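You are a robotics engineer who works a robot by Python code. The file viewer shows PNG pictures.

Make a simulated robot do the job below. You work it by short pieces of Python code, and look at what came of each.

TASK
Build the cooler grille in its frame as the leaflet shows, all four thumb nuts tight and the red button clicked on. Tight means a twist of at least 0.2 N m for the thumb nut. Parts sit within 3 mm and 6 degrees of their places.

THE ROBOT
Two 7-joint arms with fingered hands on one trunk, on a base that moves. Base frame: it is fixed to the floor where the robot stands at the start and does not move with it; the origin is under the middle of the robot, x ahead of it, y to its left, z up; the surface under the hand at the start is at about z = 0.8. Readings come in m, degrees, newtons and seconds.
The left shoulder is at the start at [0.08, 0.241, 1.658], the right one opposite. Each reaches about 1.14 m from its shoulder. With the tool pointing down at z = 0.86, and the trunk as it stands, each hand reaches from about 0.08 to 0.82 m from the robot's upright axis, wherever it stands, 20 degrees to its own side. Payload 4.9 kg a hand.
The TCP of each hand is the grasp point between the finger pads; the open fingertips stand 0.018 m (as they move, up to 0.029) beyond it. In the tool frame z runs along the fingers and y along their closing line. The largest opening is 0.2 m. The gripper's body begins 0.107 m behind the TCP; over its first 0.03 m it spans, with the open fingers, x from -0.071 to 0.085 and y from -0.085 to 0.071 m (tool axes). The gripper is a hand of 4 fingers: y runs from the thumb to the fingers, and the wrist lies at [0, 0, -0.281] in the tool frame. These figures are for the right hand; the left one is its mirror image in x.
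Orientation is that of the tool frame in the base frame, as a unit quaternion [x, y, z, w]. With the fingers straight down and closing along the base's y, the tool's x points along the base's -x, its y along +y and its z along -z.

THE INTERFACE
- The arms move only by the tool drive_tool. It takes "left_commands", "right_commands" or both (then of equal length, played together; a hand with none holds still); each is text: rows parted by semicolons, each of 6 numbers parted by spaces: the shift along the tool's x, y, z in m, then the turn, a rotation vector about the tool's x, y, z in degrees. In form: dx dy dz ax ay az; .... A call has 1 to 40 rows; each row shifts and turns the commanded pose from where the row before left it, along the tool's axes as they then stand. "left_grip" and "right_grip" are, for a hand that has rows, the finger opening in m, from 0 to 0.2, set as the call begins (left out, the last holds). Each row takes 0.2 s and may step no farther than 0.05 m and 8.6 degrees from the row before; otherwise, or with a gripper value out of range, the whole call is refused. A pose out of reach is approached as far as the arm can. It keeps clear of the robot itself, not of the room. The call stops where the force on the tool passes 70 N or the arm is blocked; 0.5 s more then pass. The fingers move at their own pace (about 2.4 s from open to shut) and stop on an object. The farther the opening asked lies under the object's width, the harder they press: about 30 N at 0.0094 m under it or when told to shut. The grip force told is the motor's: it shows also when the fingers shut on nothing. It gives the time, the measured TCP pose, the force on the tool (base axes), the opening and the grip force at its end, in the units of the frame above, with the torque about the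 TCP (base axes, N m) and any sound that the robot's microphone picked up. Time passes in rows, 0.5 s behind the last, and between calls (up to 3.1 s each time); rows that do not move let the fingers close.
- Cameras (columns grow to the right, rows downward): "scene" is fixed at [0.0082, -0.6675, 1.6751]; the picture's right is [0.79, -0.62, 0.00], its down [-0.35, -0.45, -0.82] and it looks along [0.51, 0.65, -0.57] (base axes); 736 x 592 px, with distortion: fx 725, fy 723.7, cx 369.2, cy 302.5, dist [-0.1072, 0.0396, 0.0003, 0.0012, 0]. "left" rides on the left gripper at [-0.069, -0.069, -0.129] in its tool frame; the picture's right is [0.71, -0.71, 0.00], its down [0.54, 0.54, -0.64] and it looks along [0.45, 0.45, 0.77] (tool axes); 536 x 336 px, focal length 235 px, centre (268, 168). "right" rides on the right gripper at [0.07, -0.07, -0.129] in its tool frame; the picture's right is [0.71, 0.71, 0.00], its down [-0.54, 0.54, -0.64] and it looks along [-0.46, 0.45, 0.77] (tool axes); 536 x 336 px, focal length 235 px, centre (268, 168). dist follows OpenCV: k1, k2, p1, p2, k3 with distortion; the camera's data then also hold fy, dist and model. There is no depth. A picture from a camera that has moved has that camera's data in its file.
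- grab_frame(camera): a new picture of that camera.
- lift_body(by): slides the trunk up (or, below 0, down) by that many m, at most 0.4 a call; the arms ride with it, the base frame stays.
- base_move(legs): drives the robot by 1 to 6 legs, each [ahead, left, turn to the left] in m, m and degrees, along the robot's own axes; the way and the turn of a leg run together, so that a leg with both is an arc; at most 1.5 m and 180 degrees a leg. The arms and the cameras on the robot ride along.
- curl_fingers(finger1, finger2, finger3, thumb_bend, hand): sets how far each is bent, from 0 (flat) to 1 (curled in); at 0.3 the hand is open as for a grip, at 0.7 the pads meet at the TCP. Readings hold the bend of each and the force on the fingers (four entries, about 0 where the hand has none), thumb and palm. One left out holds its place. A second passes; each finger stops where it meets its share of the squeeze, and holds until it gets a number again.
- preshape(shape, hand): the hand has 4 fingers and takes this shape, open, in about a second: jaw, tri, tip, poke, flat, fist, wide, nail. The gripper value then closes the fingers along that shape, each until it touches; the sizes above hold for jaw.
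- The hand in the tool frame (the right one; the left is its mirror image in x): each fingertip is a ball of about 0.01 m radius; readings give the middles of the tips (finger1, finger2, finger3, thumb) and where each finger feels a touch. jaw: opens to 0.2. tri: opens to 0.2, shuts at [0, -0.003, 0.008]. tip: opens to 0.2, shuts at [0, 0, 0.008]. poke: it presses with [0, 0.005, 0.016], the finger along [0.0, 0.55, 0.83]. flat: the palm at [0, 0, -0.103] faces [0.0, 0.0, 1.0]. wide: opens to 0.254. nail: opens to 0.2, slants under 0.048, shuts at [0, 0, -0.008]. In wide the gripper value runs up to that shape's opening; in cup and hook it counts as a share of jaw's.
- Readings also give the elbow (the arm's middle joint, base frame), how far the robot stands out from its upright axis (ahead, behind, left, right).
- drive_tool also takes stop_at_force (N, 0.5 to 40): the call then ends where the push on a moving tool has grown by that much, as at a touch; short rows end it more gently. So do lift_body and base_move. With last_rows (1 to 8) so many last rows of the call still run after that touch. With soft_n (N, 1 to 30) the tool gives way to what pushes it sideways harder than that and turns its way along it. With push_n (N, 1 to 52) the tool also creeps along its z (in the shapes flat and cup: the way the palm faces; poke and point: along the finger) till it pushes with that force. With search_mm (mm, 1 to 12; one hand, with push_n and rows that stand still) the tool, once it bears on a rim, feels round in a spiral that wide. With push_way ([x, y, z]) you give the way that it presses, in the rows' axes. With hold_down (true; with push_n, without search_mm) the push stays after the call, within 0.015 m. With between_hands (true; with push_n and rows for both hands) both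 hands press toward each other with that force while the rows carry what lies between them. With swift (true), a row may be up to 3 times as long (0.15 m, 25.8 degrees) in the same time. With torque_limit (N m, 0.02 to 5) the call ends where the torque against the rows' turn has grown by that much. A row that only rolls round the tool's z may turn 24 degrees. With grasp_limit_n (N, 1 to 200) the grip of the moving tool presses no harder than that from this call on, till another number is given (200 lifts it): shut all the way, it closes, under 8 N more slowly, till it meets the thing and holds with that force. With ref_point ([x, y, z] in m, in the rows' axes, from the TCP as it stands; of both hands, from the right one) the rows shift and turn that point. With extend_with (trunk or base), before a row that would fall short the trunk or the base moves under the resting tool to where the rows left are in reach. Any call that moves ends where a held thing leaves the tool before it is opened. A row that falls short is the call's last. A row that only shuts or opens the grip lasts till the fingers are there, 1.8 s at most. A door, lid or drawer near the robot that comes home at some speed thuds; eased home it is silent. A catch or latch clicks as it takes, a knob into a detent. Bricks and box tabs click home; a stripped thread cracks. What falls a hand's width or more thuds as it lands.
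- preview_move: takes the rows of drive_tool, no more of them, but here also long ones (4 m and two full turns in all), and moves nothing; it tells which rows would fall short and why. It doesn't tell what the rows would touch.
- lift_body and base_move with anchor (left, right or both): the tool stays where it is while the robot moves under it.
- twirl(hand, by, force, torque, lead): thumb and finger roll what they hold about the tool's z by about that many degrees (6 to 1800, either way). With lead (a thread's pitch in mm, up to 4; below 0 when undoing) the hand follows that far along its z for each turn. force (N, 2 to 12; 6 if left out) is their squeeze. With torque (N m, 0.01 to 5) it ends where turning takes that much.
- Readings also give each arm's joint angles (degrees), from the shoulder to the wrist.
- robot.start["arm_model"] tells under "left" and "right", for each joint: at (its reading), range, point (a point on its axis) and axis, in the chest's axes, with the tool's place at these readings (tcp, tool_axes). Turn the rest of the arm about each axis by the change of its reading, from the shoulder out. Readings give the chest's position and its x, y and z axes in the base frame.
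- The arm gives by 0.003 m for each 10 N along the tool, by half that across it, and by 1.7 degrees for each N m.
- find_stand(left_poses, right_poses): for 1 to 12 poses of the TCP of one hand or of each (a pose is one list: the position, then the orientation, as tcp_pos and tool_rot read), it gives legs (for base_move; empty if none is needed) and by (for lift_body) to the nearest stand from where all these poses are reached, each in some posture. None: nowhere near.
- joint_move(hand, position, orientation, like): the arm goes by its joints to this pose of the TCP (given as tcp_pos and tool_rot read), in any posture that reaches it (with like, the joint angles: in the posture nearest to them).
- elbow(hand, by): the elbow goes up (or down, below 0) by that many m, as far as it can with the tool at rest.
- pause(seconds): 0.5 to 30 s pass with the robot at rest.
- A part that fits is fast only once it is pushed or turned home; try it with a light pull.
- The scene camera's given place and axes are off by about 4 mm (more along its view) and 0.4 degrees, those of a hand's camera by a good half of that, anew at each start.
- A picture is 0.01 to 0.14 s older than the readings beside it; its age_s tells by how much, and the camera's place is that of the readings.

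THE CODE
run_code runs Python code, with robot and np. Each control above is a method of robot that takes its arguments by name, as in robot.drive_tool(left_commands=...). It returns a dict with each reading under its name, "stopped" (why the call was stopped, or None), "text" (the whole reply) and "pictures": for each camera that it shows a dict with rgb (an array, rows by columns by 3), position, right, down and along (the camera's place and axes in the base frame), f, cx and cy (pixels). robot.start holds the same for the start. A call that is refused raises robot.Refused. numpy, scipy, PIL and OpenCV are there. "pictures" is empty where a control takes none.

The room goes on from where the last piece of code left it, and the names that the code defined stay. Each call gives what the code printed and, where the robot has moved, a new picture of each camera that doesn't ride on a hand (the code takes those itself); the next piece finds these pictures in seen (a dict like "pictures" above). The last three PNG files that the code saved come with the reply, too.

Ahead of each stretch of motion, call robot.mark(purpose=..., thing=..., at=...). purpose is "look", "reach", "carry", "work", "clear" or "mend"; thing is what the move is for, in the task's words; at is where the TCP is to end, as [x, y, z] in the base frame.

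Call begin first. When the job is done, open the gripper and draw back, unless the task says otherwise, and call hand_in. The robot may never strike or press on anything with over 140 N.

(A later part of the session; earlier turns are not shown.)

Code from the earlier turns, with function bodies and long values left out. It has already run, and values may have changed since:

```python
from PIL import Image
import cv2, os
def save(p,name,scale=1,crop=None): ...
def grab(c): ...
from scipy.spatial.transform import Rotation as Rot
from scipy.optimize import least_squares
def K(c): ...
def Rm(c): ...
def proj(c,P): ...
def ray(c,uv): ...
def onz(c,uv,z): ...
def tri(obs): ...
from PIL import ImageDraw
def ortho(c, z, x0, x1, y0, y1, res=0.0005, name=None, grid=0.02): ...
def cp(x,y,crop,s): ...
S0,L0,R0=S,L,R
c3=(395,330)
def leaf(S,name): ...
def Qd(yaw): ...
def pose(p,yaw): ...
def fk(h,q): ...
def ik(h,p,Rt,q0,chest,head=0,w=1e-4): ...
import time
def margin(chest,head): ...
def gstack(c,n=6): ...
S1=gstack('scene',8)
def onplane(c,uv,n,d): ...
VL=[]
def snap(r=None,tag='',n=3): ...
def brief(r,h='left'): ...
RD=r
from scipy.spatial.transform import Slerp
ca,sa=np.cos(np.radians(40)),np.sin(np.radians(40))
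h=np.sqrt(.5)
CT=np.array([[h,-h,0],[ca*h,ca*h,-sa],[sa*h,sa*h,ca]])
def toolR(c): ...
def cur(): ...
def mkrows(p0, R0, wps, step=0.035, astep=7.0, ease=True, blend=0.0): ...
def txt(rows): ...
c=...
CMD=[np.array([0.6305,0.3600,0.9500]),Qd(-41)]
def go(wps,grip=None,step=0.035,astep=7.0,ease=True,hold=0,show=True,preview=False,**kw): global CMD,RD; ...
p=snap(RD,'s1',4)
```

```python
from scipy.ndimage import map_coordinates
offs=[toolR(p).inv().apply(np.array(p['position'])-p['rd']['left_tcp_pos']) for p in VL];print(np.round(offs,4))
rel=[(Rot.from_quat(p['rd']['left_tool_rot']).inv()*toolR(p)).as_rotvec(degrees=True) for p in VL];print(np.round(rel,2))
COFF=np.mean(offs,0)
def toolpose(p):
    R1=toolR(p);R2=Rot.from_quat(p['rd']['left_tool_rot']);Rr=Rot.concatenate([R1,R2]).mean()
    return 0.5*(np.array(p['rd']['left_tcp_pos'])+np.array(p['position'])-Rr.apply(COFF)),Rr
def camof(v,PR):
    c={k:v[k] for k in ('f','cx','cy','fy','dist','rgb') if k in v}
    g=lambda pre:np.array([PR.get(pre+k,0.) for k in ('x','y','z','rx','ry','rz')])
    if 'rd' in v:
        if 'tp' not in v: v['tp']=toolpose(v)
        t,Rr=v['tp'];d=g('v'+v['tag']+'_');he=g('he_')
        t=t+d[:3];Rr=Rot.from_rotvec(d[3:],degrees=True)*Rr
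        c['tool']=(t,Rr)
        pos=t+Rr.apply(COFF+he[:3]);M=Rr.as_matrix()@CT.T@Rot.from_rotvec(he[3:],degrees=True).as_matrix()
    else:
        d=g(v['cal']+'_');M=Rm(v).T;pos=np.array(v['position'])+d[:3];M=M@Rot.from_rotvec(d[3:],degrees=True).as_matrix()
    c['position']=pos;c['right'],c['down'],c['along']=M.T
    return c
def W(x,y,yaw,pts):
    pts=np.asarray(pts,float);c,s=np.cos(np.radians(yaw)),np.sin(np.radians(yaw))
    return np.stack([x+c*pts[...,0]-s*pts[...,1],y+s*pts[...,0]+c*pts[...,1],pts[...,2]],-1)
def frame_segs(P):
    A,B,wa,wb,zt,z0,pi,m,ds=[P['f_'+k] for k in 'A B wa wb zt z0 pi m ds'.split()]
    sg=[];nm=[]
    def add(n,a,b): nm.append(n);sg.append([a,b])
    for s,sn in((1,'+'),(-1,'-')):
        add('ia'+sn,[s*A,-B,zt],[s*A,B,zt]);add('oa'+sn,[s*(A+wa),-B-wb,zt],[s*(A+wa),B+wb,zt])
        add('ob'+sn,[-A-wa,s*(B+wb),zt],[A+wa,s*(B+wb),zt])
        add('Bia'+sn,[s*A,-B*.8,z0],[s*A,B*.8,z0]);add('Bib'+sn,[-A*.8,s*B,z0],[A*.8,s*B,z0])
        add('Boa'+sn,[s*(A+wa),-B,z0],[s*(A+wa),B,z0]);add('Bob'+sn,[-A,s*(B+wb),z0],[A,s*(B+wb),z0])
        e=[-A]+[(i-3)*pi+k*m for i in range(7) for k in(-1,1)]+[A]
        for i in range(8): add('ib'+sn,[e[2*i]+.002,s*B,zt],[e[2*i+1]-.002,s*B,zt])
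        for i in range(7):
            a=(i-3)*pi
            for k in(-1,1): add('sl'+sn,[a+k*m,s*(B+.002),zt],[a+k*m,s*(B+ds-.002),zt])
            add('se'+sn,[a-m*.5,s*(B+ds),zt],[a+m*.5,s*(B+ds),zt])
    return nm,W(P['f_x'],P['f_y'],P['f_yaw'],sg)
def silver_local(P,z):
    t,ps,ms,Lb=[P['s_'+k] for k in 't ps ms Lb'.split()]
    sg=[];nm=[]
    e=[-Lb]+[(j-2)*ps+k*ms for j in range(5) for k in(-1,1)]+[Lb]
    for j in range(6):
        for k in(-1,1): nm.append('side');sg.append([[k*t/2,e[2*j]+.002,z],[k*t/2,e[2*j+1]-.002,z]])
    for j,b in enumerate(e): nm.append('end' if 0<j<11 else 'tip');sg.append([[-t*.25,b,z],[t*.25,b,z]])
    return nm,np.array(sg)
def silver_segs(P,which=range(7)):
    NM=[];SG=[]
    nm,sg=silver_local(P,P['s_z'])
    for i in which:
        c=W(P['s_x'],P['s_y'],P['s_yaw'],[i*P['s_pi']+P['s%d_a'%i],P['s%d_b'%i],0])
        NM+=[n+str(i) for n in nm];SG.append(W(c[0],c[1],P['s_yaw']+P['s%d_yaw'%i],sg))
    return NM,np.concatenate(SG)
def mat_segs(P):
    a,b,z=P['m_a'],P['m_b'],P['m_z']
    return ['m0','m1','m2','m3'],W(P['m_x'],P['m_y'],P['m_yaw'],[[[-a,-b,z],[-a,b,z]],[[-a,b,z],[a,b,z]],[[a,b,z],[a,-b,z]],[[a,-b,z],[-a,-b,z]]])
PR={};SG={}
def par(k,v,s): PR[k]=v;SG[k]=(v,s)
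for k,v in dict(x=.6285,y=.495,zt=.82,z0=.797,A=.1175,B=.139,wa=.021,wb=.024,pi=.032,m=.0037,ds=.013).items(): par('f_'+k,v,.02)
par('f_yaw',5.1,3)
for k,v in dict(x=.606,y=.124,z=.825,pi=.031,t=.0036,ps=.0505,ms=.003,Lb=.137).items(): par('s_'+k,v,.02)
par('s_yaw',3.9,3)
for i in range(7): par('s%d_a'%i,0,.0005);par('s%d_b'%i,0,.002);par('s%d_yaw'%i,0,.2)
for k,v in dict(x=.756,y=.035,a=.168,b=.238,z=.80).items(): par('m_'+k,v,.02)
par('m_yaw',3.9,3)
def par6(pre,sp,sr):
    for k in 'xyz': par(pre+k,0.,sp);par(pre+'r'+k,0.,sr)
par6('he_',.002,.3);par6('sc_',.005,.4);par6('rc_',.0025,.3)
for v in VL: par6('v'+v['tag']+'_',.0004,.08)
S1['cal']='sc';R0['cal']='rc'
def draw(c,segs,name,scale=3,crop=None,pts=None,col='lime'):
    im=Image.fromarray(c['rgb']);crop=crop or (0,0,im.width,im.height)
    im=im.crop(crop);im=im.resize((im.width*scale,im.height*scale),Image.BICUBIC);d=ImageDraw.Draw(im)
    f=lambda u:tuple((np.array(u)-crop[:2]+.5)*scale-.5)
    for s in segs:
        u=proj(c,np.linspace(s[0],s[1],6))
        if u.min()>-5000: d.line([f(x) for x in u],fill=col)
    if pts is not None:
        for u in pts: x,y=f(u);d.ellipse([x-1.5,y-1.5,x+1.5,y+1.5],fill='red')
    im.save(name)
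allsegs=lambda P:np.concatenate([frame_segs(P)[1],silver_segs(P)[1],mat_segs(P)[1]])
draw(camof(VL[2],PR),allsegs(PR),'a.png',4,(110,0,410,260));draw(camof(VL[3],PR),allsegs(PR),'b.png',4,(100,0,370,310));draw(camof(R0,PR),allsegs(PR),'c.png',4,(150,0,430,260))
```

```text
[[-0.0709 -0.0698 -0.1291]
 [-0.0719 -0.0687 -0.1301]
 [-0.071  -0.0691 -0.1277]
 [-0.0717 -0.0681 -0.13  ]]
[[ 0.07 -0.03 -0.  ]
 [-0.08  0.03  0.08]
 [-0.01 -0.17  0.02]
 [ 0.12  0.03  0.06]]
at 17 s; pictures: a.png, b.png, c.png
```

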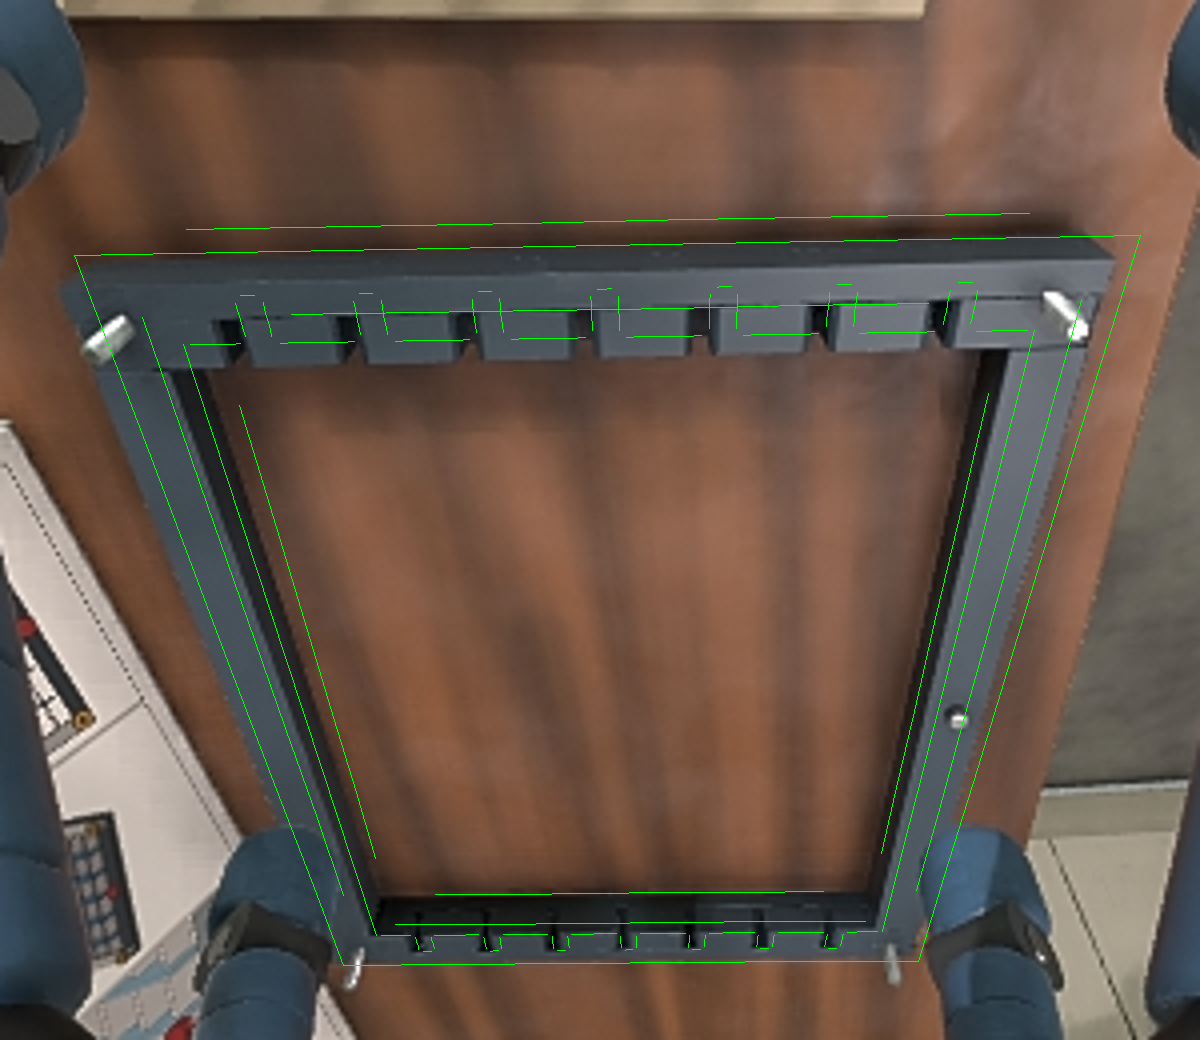

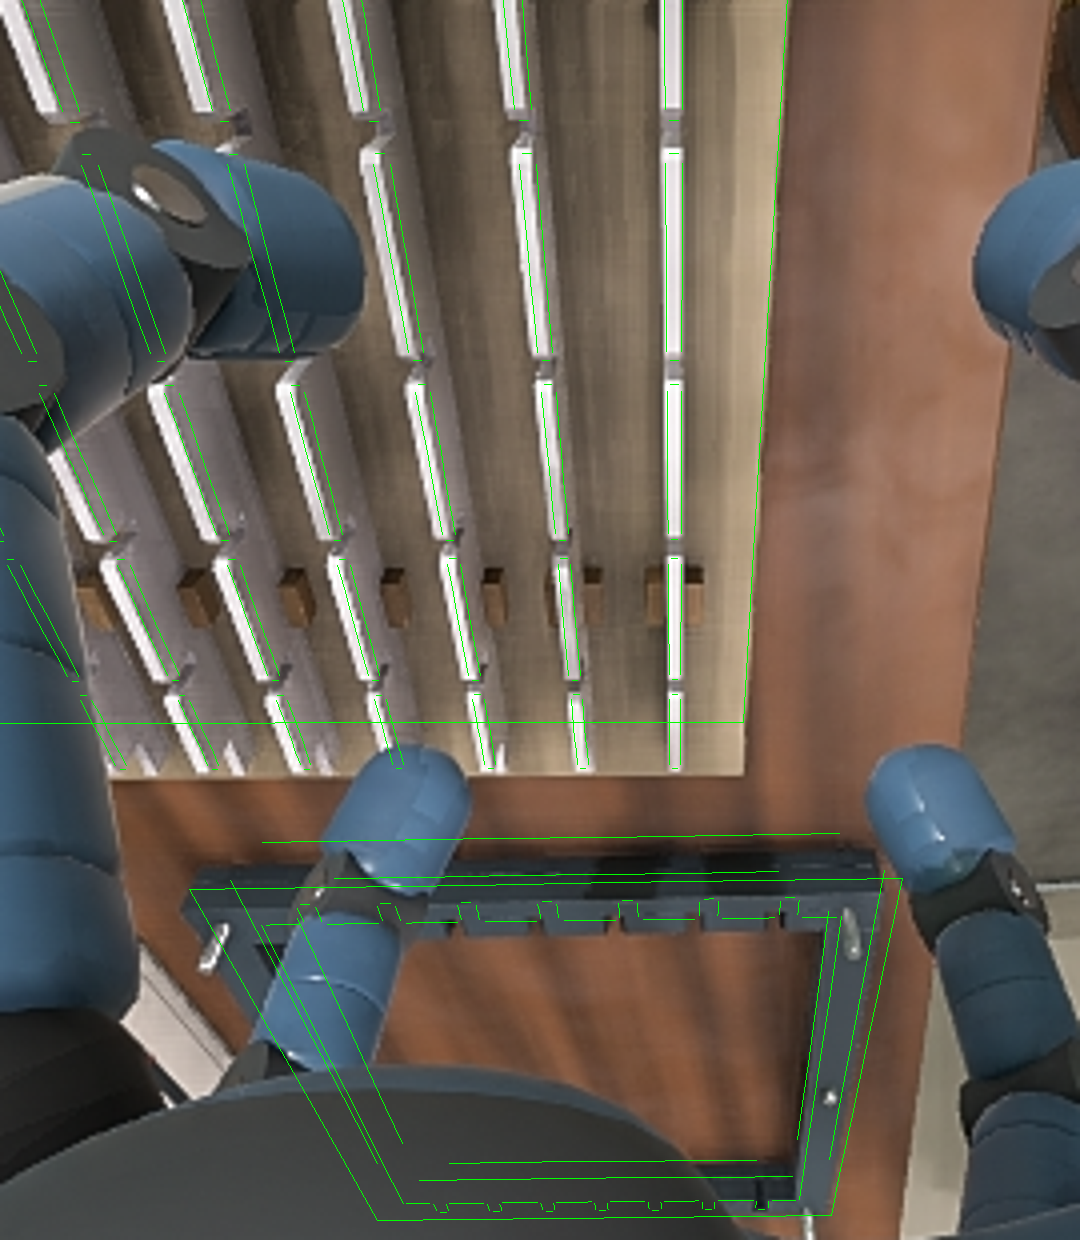

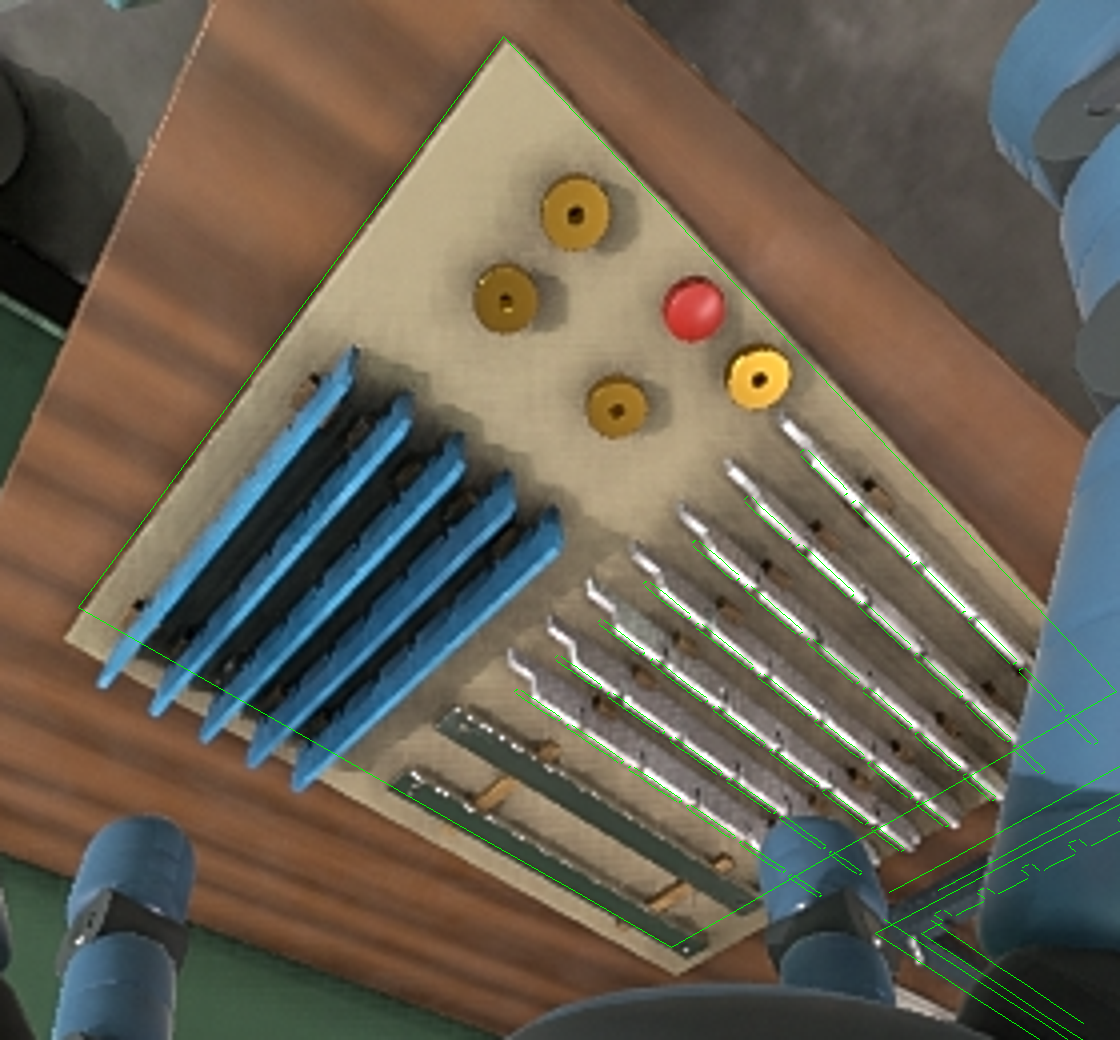

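```python
def FP(sa,sb,kind):
    def f(P):
        if kind=='o': l=[sa*(P['f_A']+P['f_wa']),sb*(P['f_B']+P['f_wb']),P['f_zt']]
        elif kind=='i': l=[sa*P['f_A'],sb*P['f_B'],P['f_zt']]
        else: l=[sa*P['f_pi'],sb*(P['f_B']+P['f_ds']),P['f_zt']]
        return W(P['f_x'],P['f_y'],P['f_yaw'],l)
    return f
MP=lambda sa,sb:(lambda P:W(P['m_x'],P['m_y'],P['m_yaw'],[sa*P['m_a'],sb*P['m_b'],P['m_z']]))
def SP(i,j):
    return lambda P:W(P['s_x'],P['s_y'],P['s_yaw'],[i*P['s_pi']+P['s%d_a'%i],P['s%d_b'%i]+((j-2)*P['s_ps'] if j in range(5) else np.sign(j)*P['s_Lb']),P['s_z']])
PTS=[]
def addp(v,crop,s,lst,sig=0.7):
    for f,xy in lst: PTS.append((v,f,np.array(cp(*xy,crop,s)),sig))
addp(VL[2],(110,0),4,[(FP(1,-1,'o'),(60,289)),(FP(-1,-1,'o'),(1112,259)),(FP(1,-1,'i'),(170,371)),(FP(-1,-1,'i'),(1009,350)),(FP(1,1,'i'),(368,936)),(FP(-1,1,'i'),(877,929)),(MP(-1,1),(923,14))]+[(FP(3-i,-1,'s'),xy) for i,xy in enumerate([(228,320),(347,317),(467,314),(585,311),(703,308),(822,305),(940,302)])])
addp(VL[2],(185,205),8,[(FP(3-i,1,'s'),xy) for i,xy in enumerate([(235,264),(372,262),(507,260),(644,259),(781,257),(918,255),(1054,253)])])
addp(VL[3],(100,0),4,[(FP(1,-1,'o'),(182,908)),(FP(-1,-1,'i'),(815,932)),(FP(1,-1,'i'),(253,945)),(MP(-1,1),(744,775)),(SP(0,1),(671,129)),(SP(0,2),(673,369)),(SP(0,3),(674,547)),(SP(0,4),(675,686)),(SP(0,9),(676,770)),(SP(1,1),(519,129)),(SP(3,3),(333,549)),(SP(3,4),(374,687)),(SP(5,3),(106,550))])
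addp(R0,(150,0),4,[(MP(-1,-1),(505,38)),(MP(1,-1),(65,638)),(MP(1,1),(680,975))])
addp(R0,(235,80),6,[(SP(0,0),(782,280)),(SP(0,1),(872,372)),(SP(0,2),(955,452)),(SP(6,0),(362,612)),(SP(6,1),(455,675)),(SP(6,2),(538,730)),(SP(4,0),(487,517)),(SP(4,2),(660,647)),(SP(4,4),(806,757))])
addp(VL[0],(155,0),5,[(FP(1,1,'i'),(126,407)),(FP(-1,1,'i'),(603,728)),(FP(-1,-1,'i'),(1112,220)),(FP(1,1,'o'),(45,418)),(FP(-1,1,'o'),(605,788)),(FP(-1,-1,'o'),(1212,207))])
addp(VL[1],(0,0),2,[(FP(1,1,'i'),(286,257)),(FP(-1,1,'i'),(555,404)),(FP(1,1,'o'),(239,261))])
addp(S1,(150,225),5,[(FP(-1,1,'o'),(55,288)),(FP(-1,-1,'o'),(487,607)),(FP(1,-1,'o'),(1000,333)),(FP(1,-1,'i'),(926,326)),(FP(-1,1,'i'),(122,285)),(FP(1,1,'i'),(545,108))])
addp(S1,(280,275),5,[(MP(-1,1),(27,387)),(MP(1,1),(677,45)),(SP(0,1),(447,570)),(SP(0,2),(358,505)),(SP(0,3),(269,443)),(SP(6,2),(706,295)),(SP(6,3),(619,245)),(SP(0,-9),(617,684))])
addp(S1,(395,330),5,[(MP(-1,-1),(452,858)),(MP(1,-1),(1083,325))])
EDG=[]  # (view, segfun, idx array, t array, uv, normal, sigma)
def solve(keys=None,pts=None,edg=None,show=True):
    pts=PTS if pts is None else pts;edg=EDG if edg is None else edg
    keys=list(PR) if keys is None else keys
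    mu=np.array([SG[k][0] for k in keys]);sg=np.array([SG[k][1] for k in keys])
    def res(x,split=False):
        P=dict(PR);P.update(zip(keys,mu+x*sg));cams={};segs={};out=[]
        def C(v):
            if id(v) not in cams: cams[id(v)]=camof(v,P)
            return cams[id(v)]
        for v,f,uv,s in pts: out.append((proj(C(v),f(P))-uv)/s)
        for v,f,idx,t,uv,n,s in edg:
            key=(f,id(v)) if getattr(f,'percam',False) else f
            if key not in segs: segs[key]=(f(P,C(v)) if getattr(f,'percam',False) else f(P))[1]
            G=segs[key][idx];X=G[:,0]+(G[:,1]-G[:,0])*t[:,None]
            out.append(((proj(C(v),X)-uv)*n).sum(1)/s)
        if split: return out
        r=np.concatenate(out);r=np.sign(r)*np.sqrt(4*np.log1p(r*r/4))
        return np.r_[r,x]
    s=least_squares(res,(np.array([PR[k] for k in keys])-mu)/sg,diff_step=None,max_nfev=30)
    PR.update(zip(keys,mu+s.x*sg));sd=np.sqrt(np.diag(np.linalg.inv(s.jac.T@s.jac)))*sg
    o=res(s.x,True)
    if show:
        if pts: print('pt rms',np.sqrt(np.mean([np.sum((a*p[3])**2) for a,p in zip(o,pts)])).round(2))
        for a,e in zip(o[len(pts):],edg): print(' edge',e[0].get('tag',e[0].get('cal')),e[1].__name__,len(a),'med|r| px',(np.median(abs(a*e[6]))).round(2))
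    return dict(zip(keys,sd))
def pp(pre,sd=None):
    print('  '.join('%s=%.4f%s'%(k,v,'(%.4f)'%sd[k] if sd and k in sd else '') for k,v in PR.items() if k.startswith(pre)))
t=time.time();sd=solve();print(time.time()-t)
for pre in('f_','s_','m_','he_','sc_','rc_'): pp(pre,sd)
```

```text
pt rms 0.54
10.761176109313965
f_x=0.6300(0.0012)  f_y=0.4978(0.0012)  f_zt=0.8236(0.0020)  f_z0=0.7970(0.0200)  f_A=0.1154(0.0005)  f_B=0.1340(0.0005)  f_wa=0.0213(0.0005)  f_wb=0.0233(0.0005)  f_pi=0.0317(0.0002)  f_m=0.0037(0.0200)  f_ds=0.0134(0.0005)  f_yaw=5.7740(0.1640)
s_x=0.6044(0.0013)  s_y=0.1197(0.0017)  s_z=0.8374(0.0023)  s_pi=0.0297(0.0002)  s_t=0.0036(0.0200)  s_ps=0.0478(0.0004)  s_ms=0.0030(0.0200)  s_Lb=0.1301(0.0012)  s_yaw=4.2792(0.2406)
m_x=0.7631(0.0017)  m_y=0.0468(0.0014)  m_a=0.1776(0.0009)  m_b=0.2482(0.0007)  m_z=0.8080(0.0021)  m_yaw=4.1293(0.1632)
he_x=0.0022(0.0013)  he_rx=-0.2287(0.1384)  he_y=0.0001(0.0012)  he_ry=0.1915(0.1479)  he_z=0.0015(0.0017)  he_rz=0.0009(0.1472)
sc_x=0.0022(0.0037)  sc_rx=0.2778(0.1414)  sc_y=-0.0032(0.0030)  sc_ry=0.4659(0.1397)  sc_z=0.0008(0.0037)  sc_rz=0.1936(0.1488)
rc_x=-0.0002(0.0018)  rc_rx=-0.0239(0.1983)  rc_y=-0.0002(0.0019)  rc_ry=-0.0865(0.1932)  rc_z=0.0017(0.0019)  rc_rz=0.1705(0.1964)
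at 17 s; pictures: none, as the robot has not moved
```

```python
def polymask(poly,s=2,shape=(336,536)):
    m=np.zeros(shape,np.uint8);cv2.fillPoly(m,[(np.array(poly)/s).astype(np.int32)],1);return m
M20=polymask([(270,0),(800,0),(800,60),(840,110),(845,200),(790,500),(775,590),(770,560),(755,470),(745,410),(675,405),(678,600),(560,600),(520,545),(390,528),(395,410),(325,405),(312,535),(275,520),(270,480),(225,200),(230,100),(270,60)])
M13=polymask([(0,0),(1072,0),(1072,60),(690,70),(675,150),(760,230),(840,240),(790,500),(740,440),(690,365),(625,370),(640,480),(675,560),(675,600),(560,600),(520,545),(400,528),(445,380),(385,362),(340,450),(310,535),(272,500),(235,230),(300,190),(390,185),(390,110),(290,58),(220,80),(50,90),(0,150)])
for v in VL[:3]: v['mask']=M20
VL[3]['mask']=M13;R0['mask']=M20[:,::-1].copy()
def measure(v,f,sel=None,rng=2.0,chunk=10,thr=4,sig=0.4,P=None,mask=None):
    P=P or PR;c=camof(v,P);nm,G=f(P,c) if getattr(f,'percam',False) else f(P)
    img=v.get('rgbf',v['rgb']).astype(np.float32);mask=v.get('mask') if mask is None else mask;H,Wd=img.shape[:2]
    I=[];T=[];UV=[];N=[];ds=np.arange(-rng-1,rng+1.01,0.25)
    for i,(n,g) in enumerate(zip(nm,G)):
        if sel and not sel(n): continue
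        u=proj(c,g)
        if u.min()<-5000: continue
        Lp=np.linalg.norm(u[1]-u[0]);k=int(min(60,max(1,round(Lp/chunk))))
        for j in range(k):
            ts=np.linspace(j/k,(j+1)/k,7);X=g[0]+(g[1]-g[0])*ts[:,None];U=proj(c,X)
            if U[:,0].min()<4 or U[:,1].min()<4 or U[:,0].max()>Wd-5 or U[:,1].max()>H-5: continue
            if mask is not None and not mask[U[:,1].round().astype(int),U[:,0].round().astype(int)].all(): continue
            d=U[-1]-U[0];d/=np.linalg.norm(d);nn=np.array([-d[1],d[0]])
            Q=U[:,None]+ds[None,:,None]*nn
            pr=np.stack([cv2.remap(img[...,ch],Q[...,0].astype(np.float32),Q[...,1].astype(np.float32),cv2.INTER_CUBIC) for ch in range(3)],-1).mean(0)
            gr=np.linalg.norm(pr[4:]-pr[:-4],axis=1)/1.73;x=ds[2:-2]
            pk=[a for a in range(1,len(gr)-1) if gr[a]>=gr[a-1] and gr[a]>gr[a+1] and gr[a]>thr and abs(x[a])<=rng]
            if not pk: continue
            a=max(pk,key=lambda a:gr[a]*np.exp(-0.5*(x[a]/rng)**2))
            off=x[a]+0.25*0.5*(gr[a-1]-gr[a+1])/(gr[a-1]-2*gr[a]+gr[a+1])
            I.append(i);T.append(ts[3]);UV.append(U[3]+off*nn);N.append(nn)
    return (v,f,np.array(I,int),np.array(T),np.array(UV).reshape(-1,2),np.array(N).reshape(-1,2),sig)
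def fvis(v):
    c=camof(v,PR);l=W(0,0,-PR['f_yaw'],np.array(c['position'])-[PR['f_x'],PR['f_y'],0]);A,B=PR['f_A'],PR['f_B']
    def sel(n):
        s=1 if n[-1]=='+' else -1
        if n.startswith('Bia'): return s*l[0]<A-.03
        if n.startswith('Bib'): return s*l[1]<B-.03
        if n.startswith('Boa'): return s*l[0]>A+.06
        if n.startswith('Bob'): return s*l[1]>B+.06
        return True
    return sel
PR['f_z0']=0.805
for it in range(2):
    EDG[:]=[measure(v,frame_segs,fvis(v),rng=1.6) for v in VL[:4]]
    EDG.append(measure(S1,frame_segs,lambda n:fvis(S1)(n) and n[:2] not in('sl','se'),rng=1.6))
    EDG.append(measure(VL[3],silver_segs,lambda n:not n.startswith('tip'),rng=1.6,thr=15))
    EDG.append(measure(R0,silver_segs,lambda n:n.startswith('side') and int(n[-1])<5,rng=1.2,thr=15,sig=0.8))
    EDG+= [measure(v,mat_segs,(lambda n:n in('m0','m1')) if v is not R0 else (lambda n:n in('m0','m3')),rng=2,thr=10,sig=0.6) for v in (VL[2],VL[3],R0)]
    sd=solve()
for pre in('f_','s_','m_','he_','sc_','rc_'): pp(pre,sd)
draw(camof(VL[2],PR),allsegs(PR),'a.png',4,(110,0,410,260),EDG[2][4]);draw(camof(VL[3],PR),allsegs(PR),'b.png',4,(100,0,370,310),EDG[5][4]);draw(camof(S1,PR),allsegs(PR),'c.png',4,(150,225,500,440))
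```

```text
pt rms 0.71
 edge start frame_segs 132 med|r| px 0.1
 edge lowered frame_segs 165 med|r| px 0.11
 edge f1 frame_segs 204 med|r| px 0.13
 edge s1 frame_segs 61 med|r| px 0.2
 edge sc frame_segs 108 med|r| px 0.13
 edge s1 silver_segs 190 med|r| px 0.09
 edge rc silver_segs 59 med|r| px 0.06
numpy/_core/fromnumeric.py:3860: RuntimeWarning: Mean of empty slice.
  return _methods._mean(a, axis=axis, dtype=dtype,
numpy/_core/_methods.py:144: RuntimeWarning: invalid value encountered in scalar divide
  ret = ret.dtype.type(ret / rcount)
 edge f1 mat_segs 0 med|r| px nan
 edge s1 mat_segs 38 med|r| px 0.11
 edge rc mat_segs 37 med|r| px 0.08
pt rms 0.73
 edge start frame_segs 132 med|r| px 0.1
 edge lowered frame_segs 166 med|r| px 0.1
 edge f1 frame_segs 205 med|r| px 0.13
 edge s1 frame_segs 63 med|r| px 0.16
 edge sc frame_segs 110 med|r| px 0.15
 edge s1 silver_segs 196 med|r| px 0.07
 edge rc silver_segs 62 med|r| px 0.05
 edge f1 mat_segs 0 med|r| px nan
 edge s1 mat_segs 38 med|r| px 0.12
 edge rc mat_segs 37 med|r| px 0.09
f_x=0.6294(0.0008)  f_y=0.4992(0.0008)  f_zt=0.8228(0.0017)  f_z0=0.8014(0.0017)  f_A=0.1162(0.0002)  f_B=0.1349(0.0002)  f_wa=0.0212(0.0001)  f_wb=0.0229(0.0001)  f_pi=0.0317(0.0001)  f_m=0.0033(0.0001)  f_ds=0.0133(0.0001)  f_yaw=5.8734(0.1118)
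s_x=0.6041(0.0009)  s_y=0.1202(0.0012)  s_z=0.8370(0.0019)  s_pi=0.0300(0.0002)  s_t=0.0040(0.0001)  s_ps=0.0479(0.0002)  s_ms=0.0029(0.0001)  s_Lb=0.1308(0.0011)  s_yaw=4.1512(0.1301)
m_x=0.7638(0.0013)  m_y=0.0470(0.0012)  m_a=0.1783(0.0007)  m_b=0.2490(0.0006)  m_z=0.8074(0.0018)  m_yaw=4.1325(0.1162)
he_x=0.0029(0.0009)  he_rx=-0.2934(0.0587)  he_y=-0.0001(0.0009)  he_ry=0.1430(0.0883)  he_z=0.0020(0.0016)  he_rz=0.0238(0.0941)
sc_x=-0.0001(0.0025)  sc_rx=0.3029(0.0793)  sc_y=-0.0051(0.0021)  sc_ry=0.4851(0.1005)  sc_z=0.0017(0.0027)  sc_rz=0.0918(0.0787)
rc_x=-0.0001(0.0016)  rc_rx=-0.0742(0.1844)  rc_y=-0.0011(0.0017)  rc_ry=-0.0761(0.1691)  rc_z=0.0022(0.0018)  rc_rz=0.0818(0.1530)
at 17 s; pictures: a.png, b.png, c.png
```

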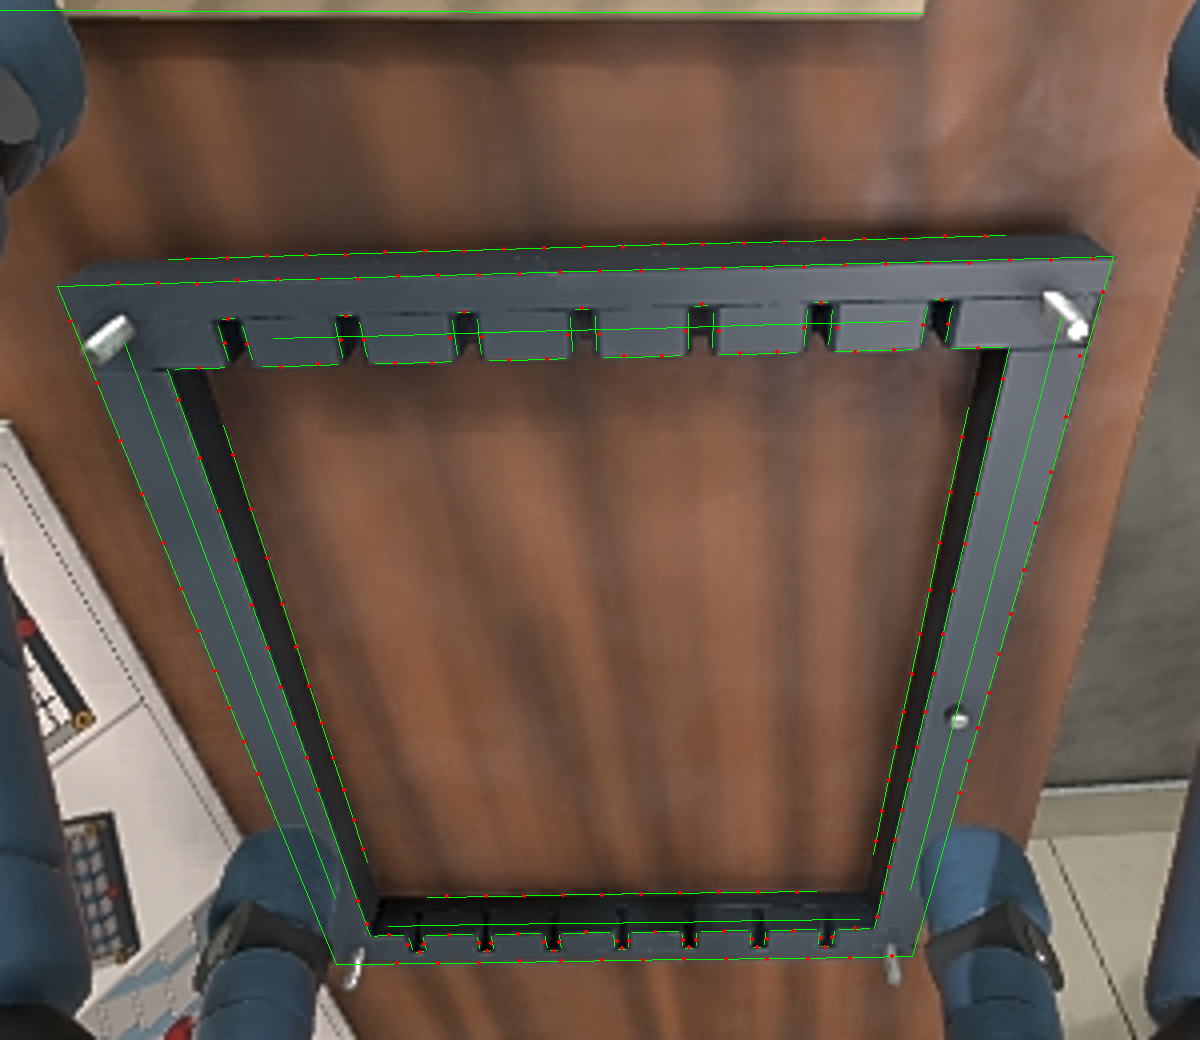

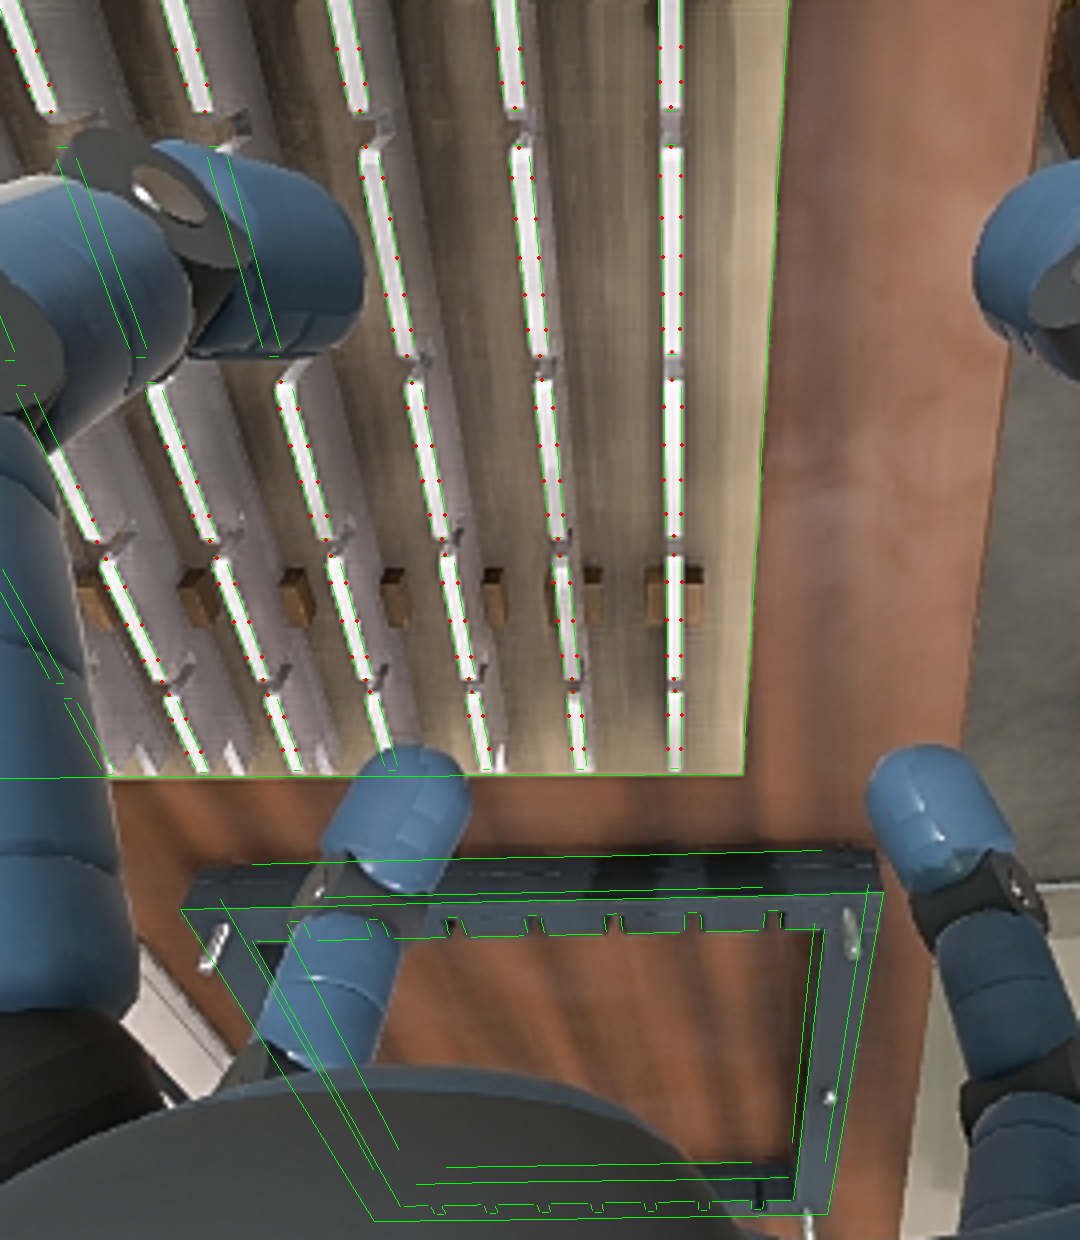

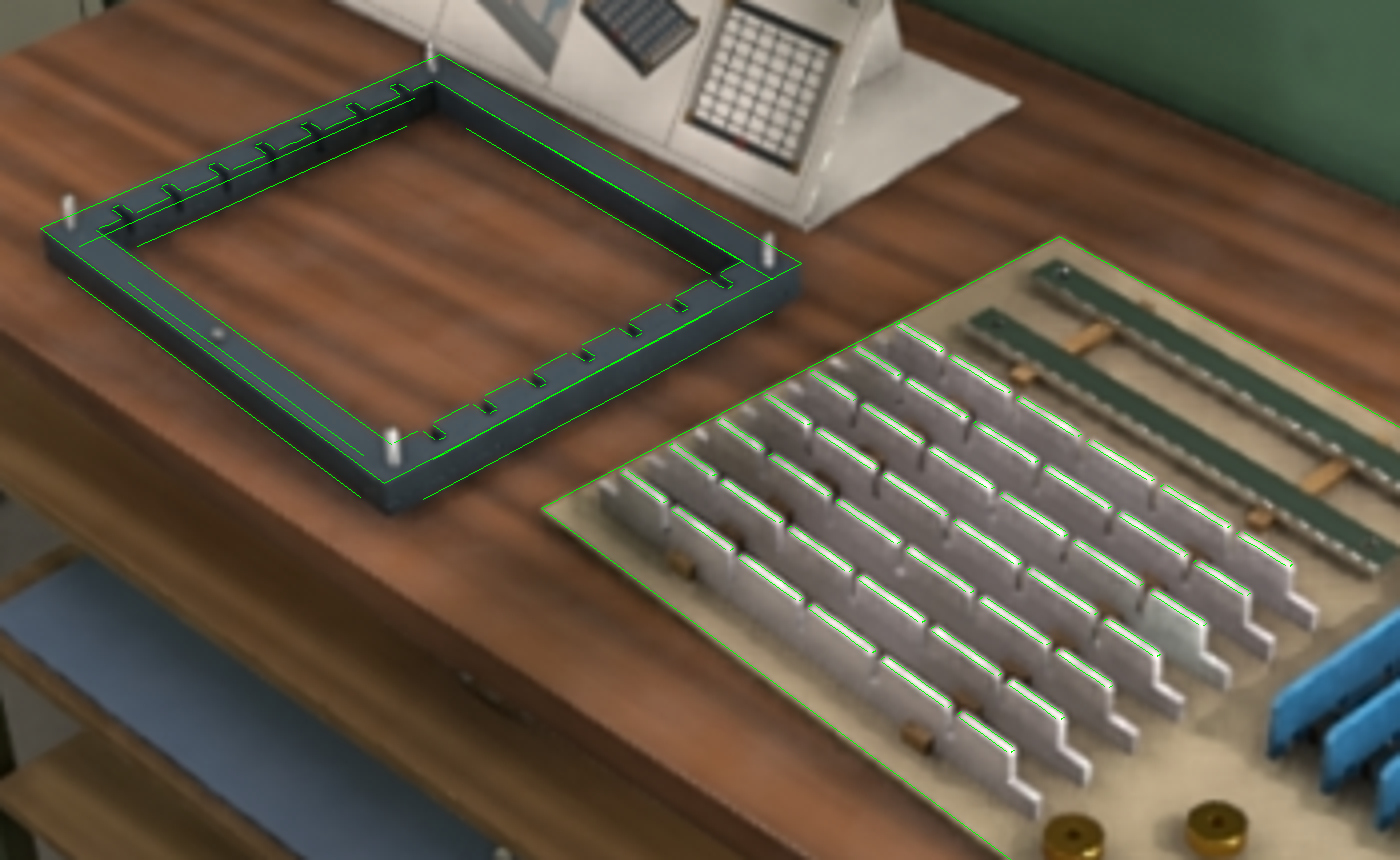

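```python
def planeview(c,O,U,V,u0,u1,v0,v1,res,name,grid=0.01):
    us=np.arange(u0,u1,res);vs=np.arange(v1,v0,-res);Vv,Uu=np.meshgrid(vs,us,indexing='ij')
    X=np.array(O)+Uu[...,None]*np.array(U)+Vv[...,None]*np.array(V);uv=proj(c,X).astype(np.float32)
    I=Image.fromarray(cv2.remap(c['rgb'],uv[...,0],uv[...,1],cv2.INTER_CUBIC));d=ImageDraw.Draw(I)
    for u in np.arange(np.ceil(u0/grid)*grid,u1,grid):
        r=(u-u0)/res;d.line([(r,0),(r,8)],fill='yellow');d.text((r-8,10),'%d'%round(u*1e3),fill='yellow')
    for v in np.arange(np.ceil(v0/grid)*grid,v1,grid):
        r=(v1-v)/res;d.line([(0,r),(8,r)],fill='yellow');d.text((10,r-5),'%d'%round(v*1e3),fill='yellow')
    if name: I.save(name)
    return I
def vcat(ims,name):
    I=Image.new('RGB',(max(i.width for i in ims),sum(i.height for i in ims)));y=0
    for i in ims: I.paste(i,(0,y));y+=i.height
    I.save(name)
cS=camof(S1,PR);cR=camof(R0,PR)
ua=lambda yaw:np.array([np.cos(np.radians(yaw)),np.sin(np.radians(yaw)),0]);ub=lambda yaw:ua(yaw+90)
y_=PR['s_yaw'];O=SP(0,2)(PR)*[1,1,0]-ua(y_)*.002;O6=SP(6,2)(PR)*[1,1,0]-ua(y_)*.002
Of=np.array([PR['f_x'],PR['f_y'],0])+ub(PR['f_yaw'])*PR['f_B']
vcat([planeview(cS,O,-ub(y_),[0,0,1],-.165,.165,.795,.85,.00022,None),planeview(cR,O6,-ub(y_),[0,0,1],-.165,.165,.795,.85,.00022,None),planeview(camof(VL[3],PR),SP(4,2)(PR)*[1,1,0]-ua(y_)*.002,-ub(y_),[0,0,1],-.165,.165,.795,.85,.00022,None),planeview(camof(VL[2],PR),Of,ua(PR['f_yaw']),[0,0,1],-.165,.165,.79,.835,.00022,None)],'a.png')
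for n,a,b in [('b0 near top',(372,352),(775,398)),('b0 far top',(745,87),(386,762)),('b4 near top',(650,540),(460,150)),('b4 far top',(1018,240),(94,607)),('b4 near bottom',(647,604),(470,103))]:
    print(n,tri([(cS,cp(*a,(395,330),5)),(cR,cp(*b,(160,70),6))]))
for n,a,b in [('nut1',(117,518),(759,379)),('nut2',(296,500),(617,410)),('nut3',(448,612),(506,301)),('nut4',(367,682),(576,214)),('btn',(204,593),(695,311))]:
    print(n,tri([(cS,cp(*a,c3,5)),(cR,cp(*b,(150,0),4))]))
```

```text
b0 near top (array([ 0.72099593, -0.05957156,  0.8388184 ]), [array([0.1, 0.1]), array([0.1, 0.1])])
b0 far top (array([ 0.92922261, -0.04711167,  0.84499671]), [array([-0.2,  0. ]), array([-0.1,  0. ])])
b4 near top (array([ 0.72966113, -0.17859369,  0.83609288]), [array([0.2, 0. ]), array([0.2, 0. ])])
b4 far top (array([ 0.94326829, -0.16378799,  0.83982849]), [array([-0.,  0.]), array([-0.,  0.])])
b4 near bottom (array([ 0.72815534, -0.18139158,  0.80987897]), [array([-0.7, -0. ]), array([-0.6, -0. ])])
nut1 (array([ 0.61117136, -0.05214225,  0.8221519 ]), [array([-0., -0.]), array([-0., -0.])])
nut2 (array([ 0.66236533, -0.08435814,  0.82347022]), [array([0.1, 0.1]), array([0.1, 0.1])])
nut3 (array([ 0.66413605, -0.15231463,  0.8244885 ]), [array([0., 0.]), array([0., 0.])])
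nut4 (array([ 0.62323389, -0.15665027,  0.82335368]), [array([-0., -0.]), array([-0.1, -0. ])])
btn (array([ 0.61350951, -0.09256349,  0.81773838]), [array([0.1, 0.1]), array([0.1, 0. ])])
at 17 s; pictures: a.png
```

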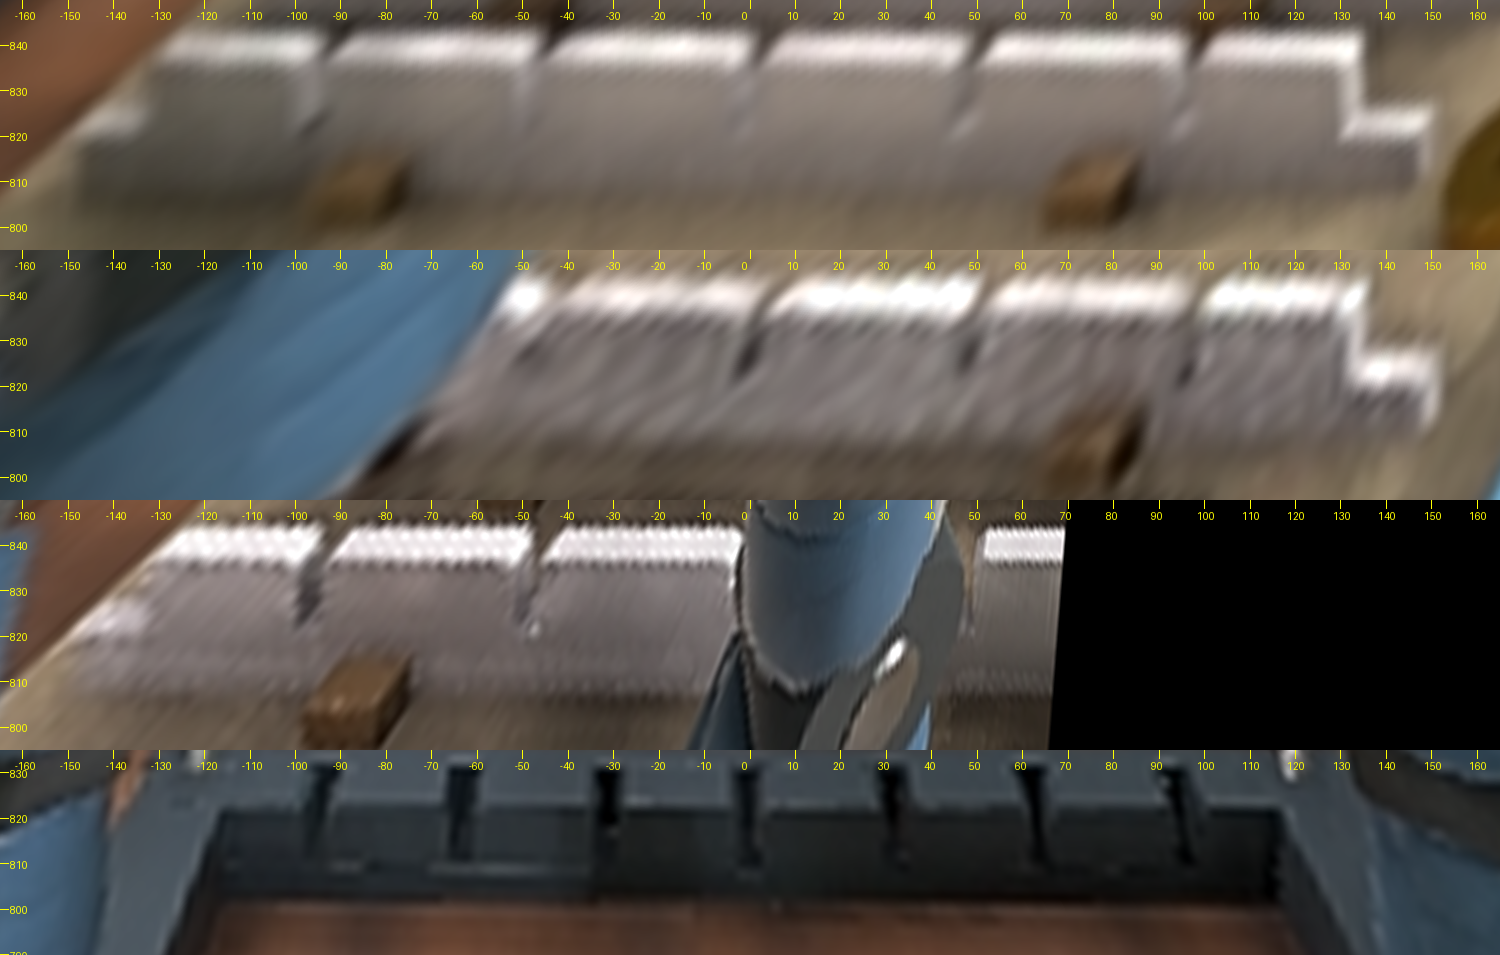

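```python
c0=SP(0,2)(PR);print(c0,[round(PR['s%d_b'%i],4) for i in range(7)],[round(PR['s%d_a'%i],4) for i in range(7)],[round(PR['s%d_yaw'%i],2) for i in range(7)])
robot.mark(purpose='reach',thing='first silver strip',at=[c0[0],c0[1],0.837])
go([([c0[0],c0[1],0.874],Qd(PR['s_yaw']-45))],grip=0.02,step=0.008,hold=2)
p=snap(RD,'s2',4);save(p,'l.png',2);save(gstack('scene',3),'s.png',5,(270,260,450,430))
```

```text
[0.60416829 0.12003675 0.83695829] [np.float64(-0.0001), np.float64(-0.0001), np.float64(-0.0002), np.float64(-0.0003), np.float64(-0.0003), np.float64(0.0003), np.float64(0.0008)] [np.float64(0.0), np.float64(-0.0), np.float64(-0.0), np.float64(-0.0), np.float64(0.0), np.float64(0.0), np.float64(-0.0)] [np.float64(-0.03), np.float64(-0.03), np.float64(-0.04), np.float64(-0.03), np.float64(-0.05), np.float64(-0.04), np.float64(-0.0)]
t 19.0 stop None pos [0.6045, 0.1193, 0.8753] rot [0.348, 0.938, -0.001, -0.001] F [-0.5, -1.2, 0.6] T [0.0, -0.01, 0.02] w 0.0238 gf 0.0
   q [-51.5, 16.4, 47.4, 97.2, -12.6, -108.1, 50.6] ff [0.0, 0.1, 0.0, 0.0, 0.1, 0.1] tips [[-0.0144, 0.0005, 0.0048], [-0.0003, 0.0151, 0.0053], [0.0141, 0.0005, 0.0041], [0.0003, -0.0169, 0.0051]]
   >> left joints allow a turn about the tool's z of: [230.0, -170.0]
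   err mm [ 0.3 -0.7  1.3] deg [-0.07  0.15  0.14]
at 19 s; pictures: scene, l.png, s.png
```

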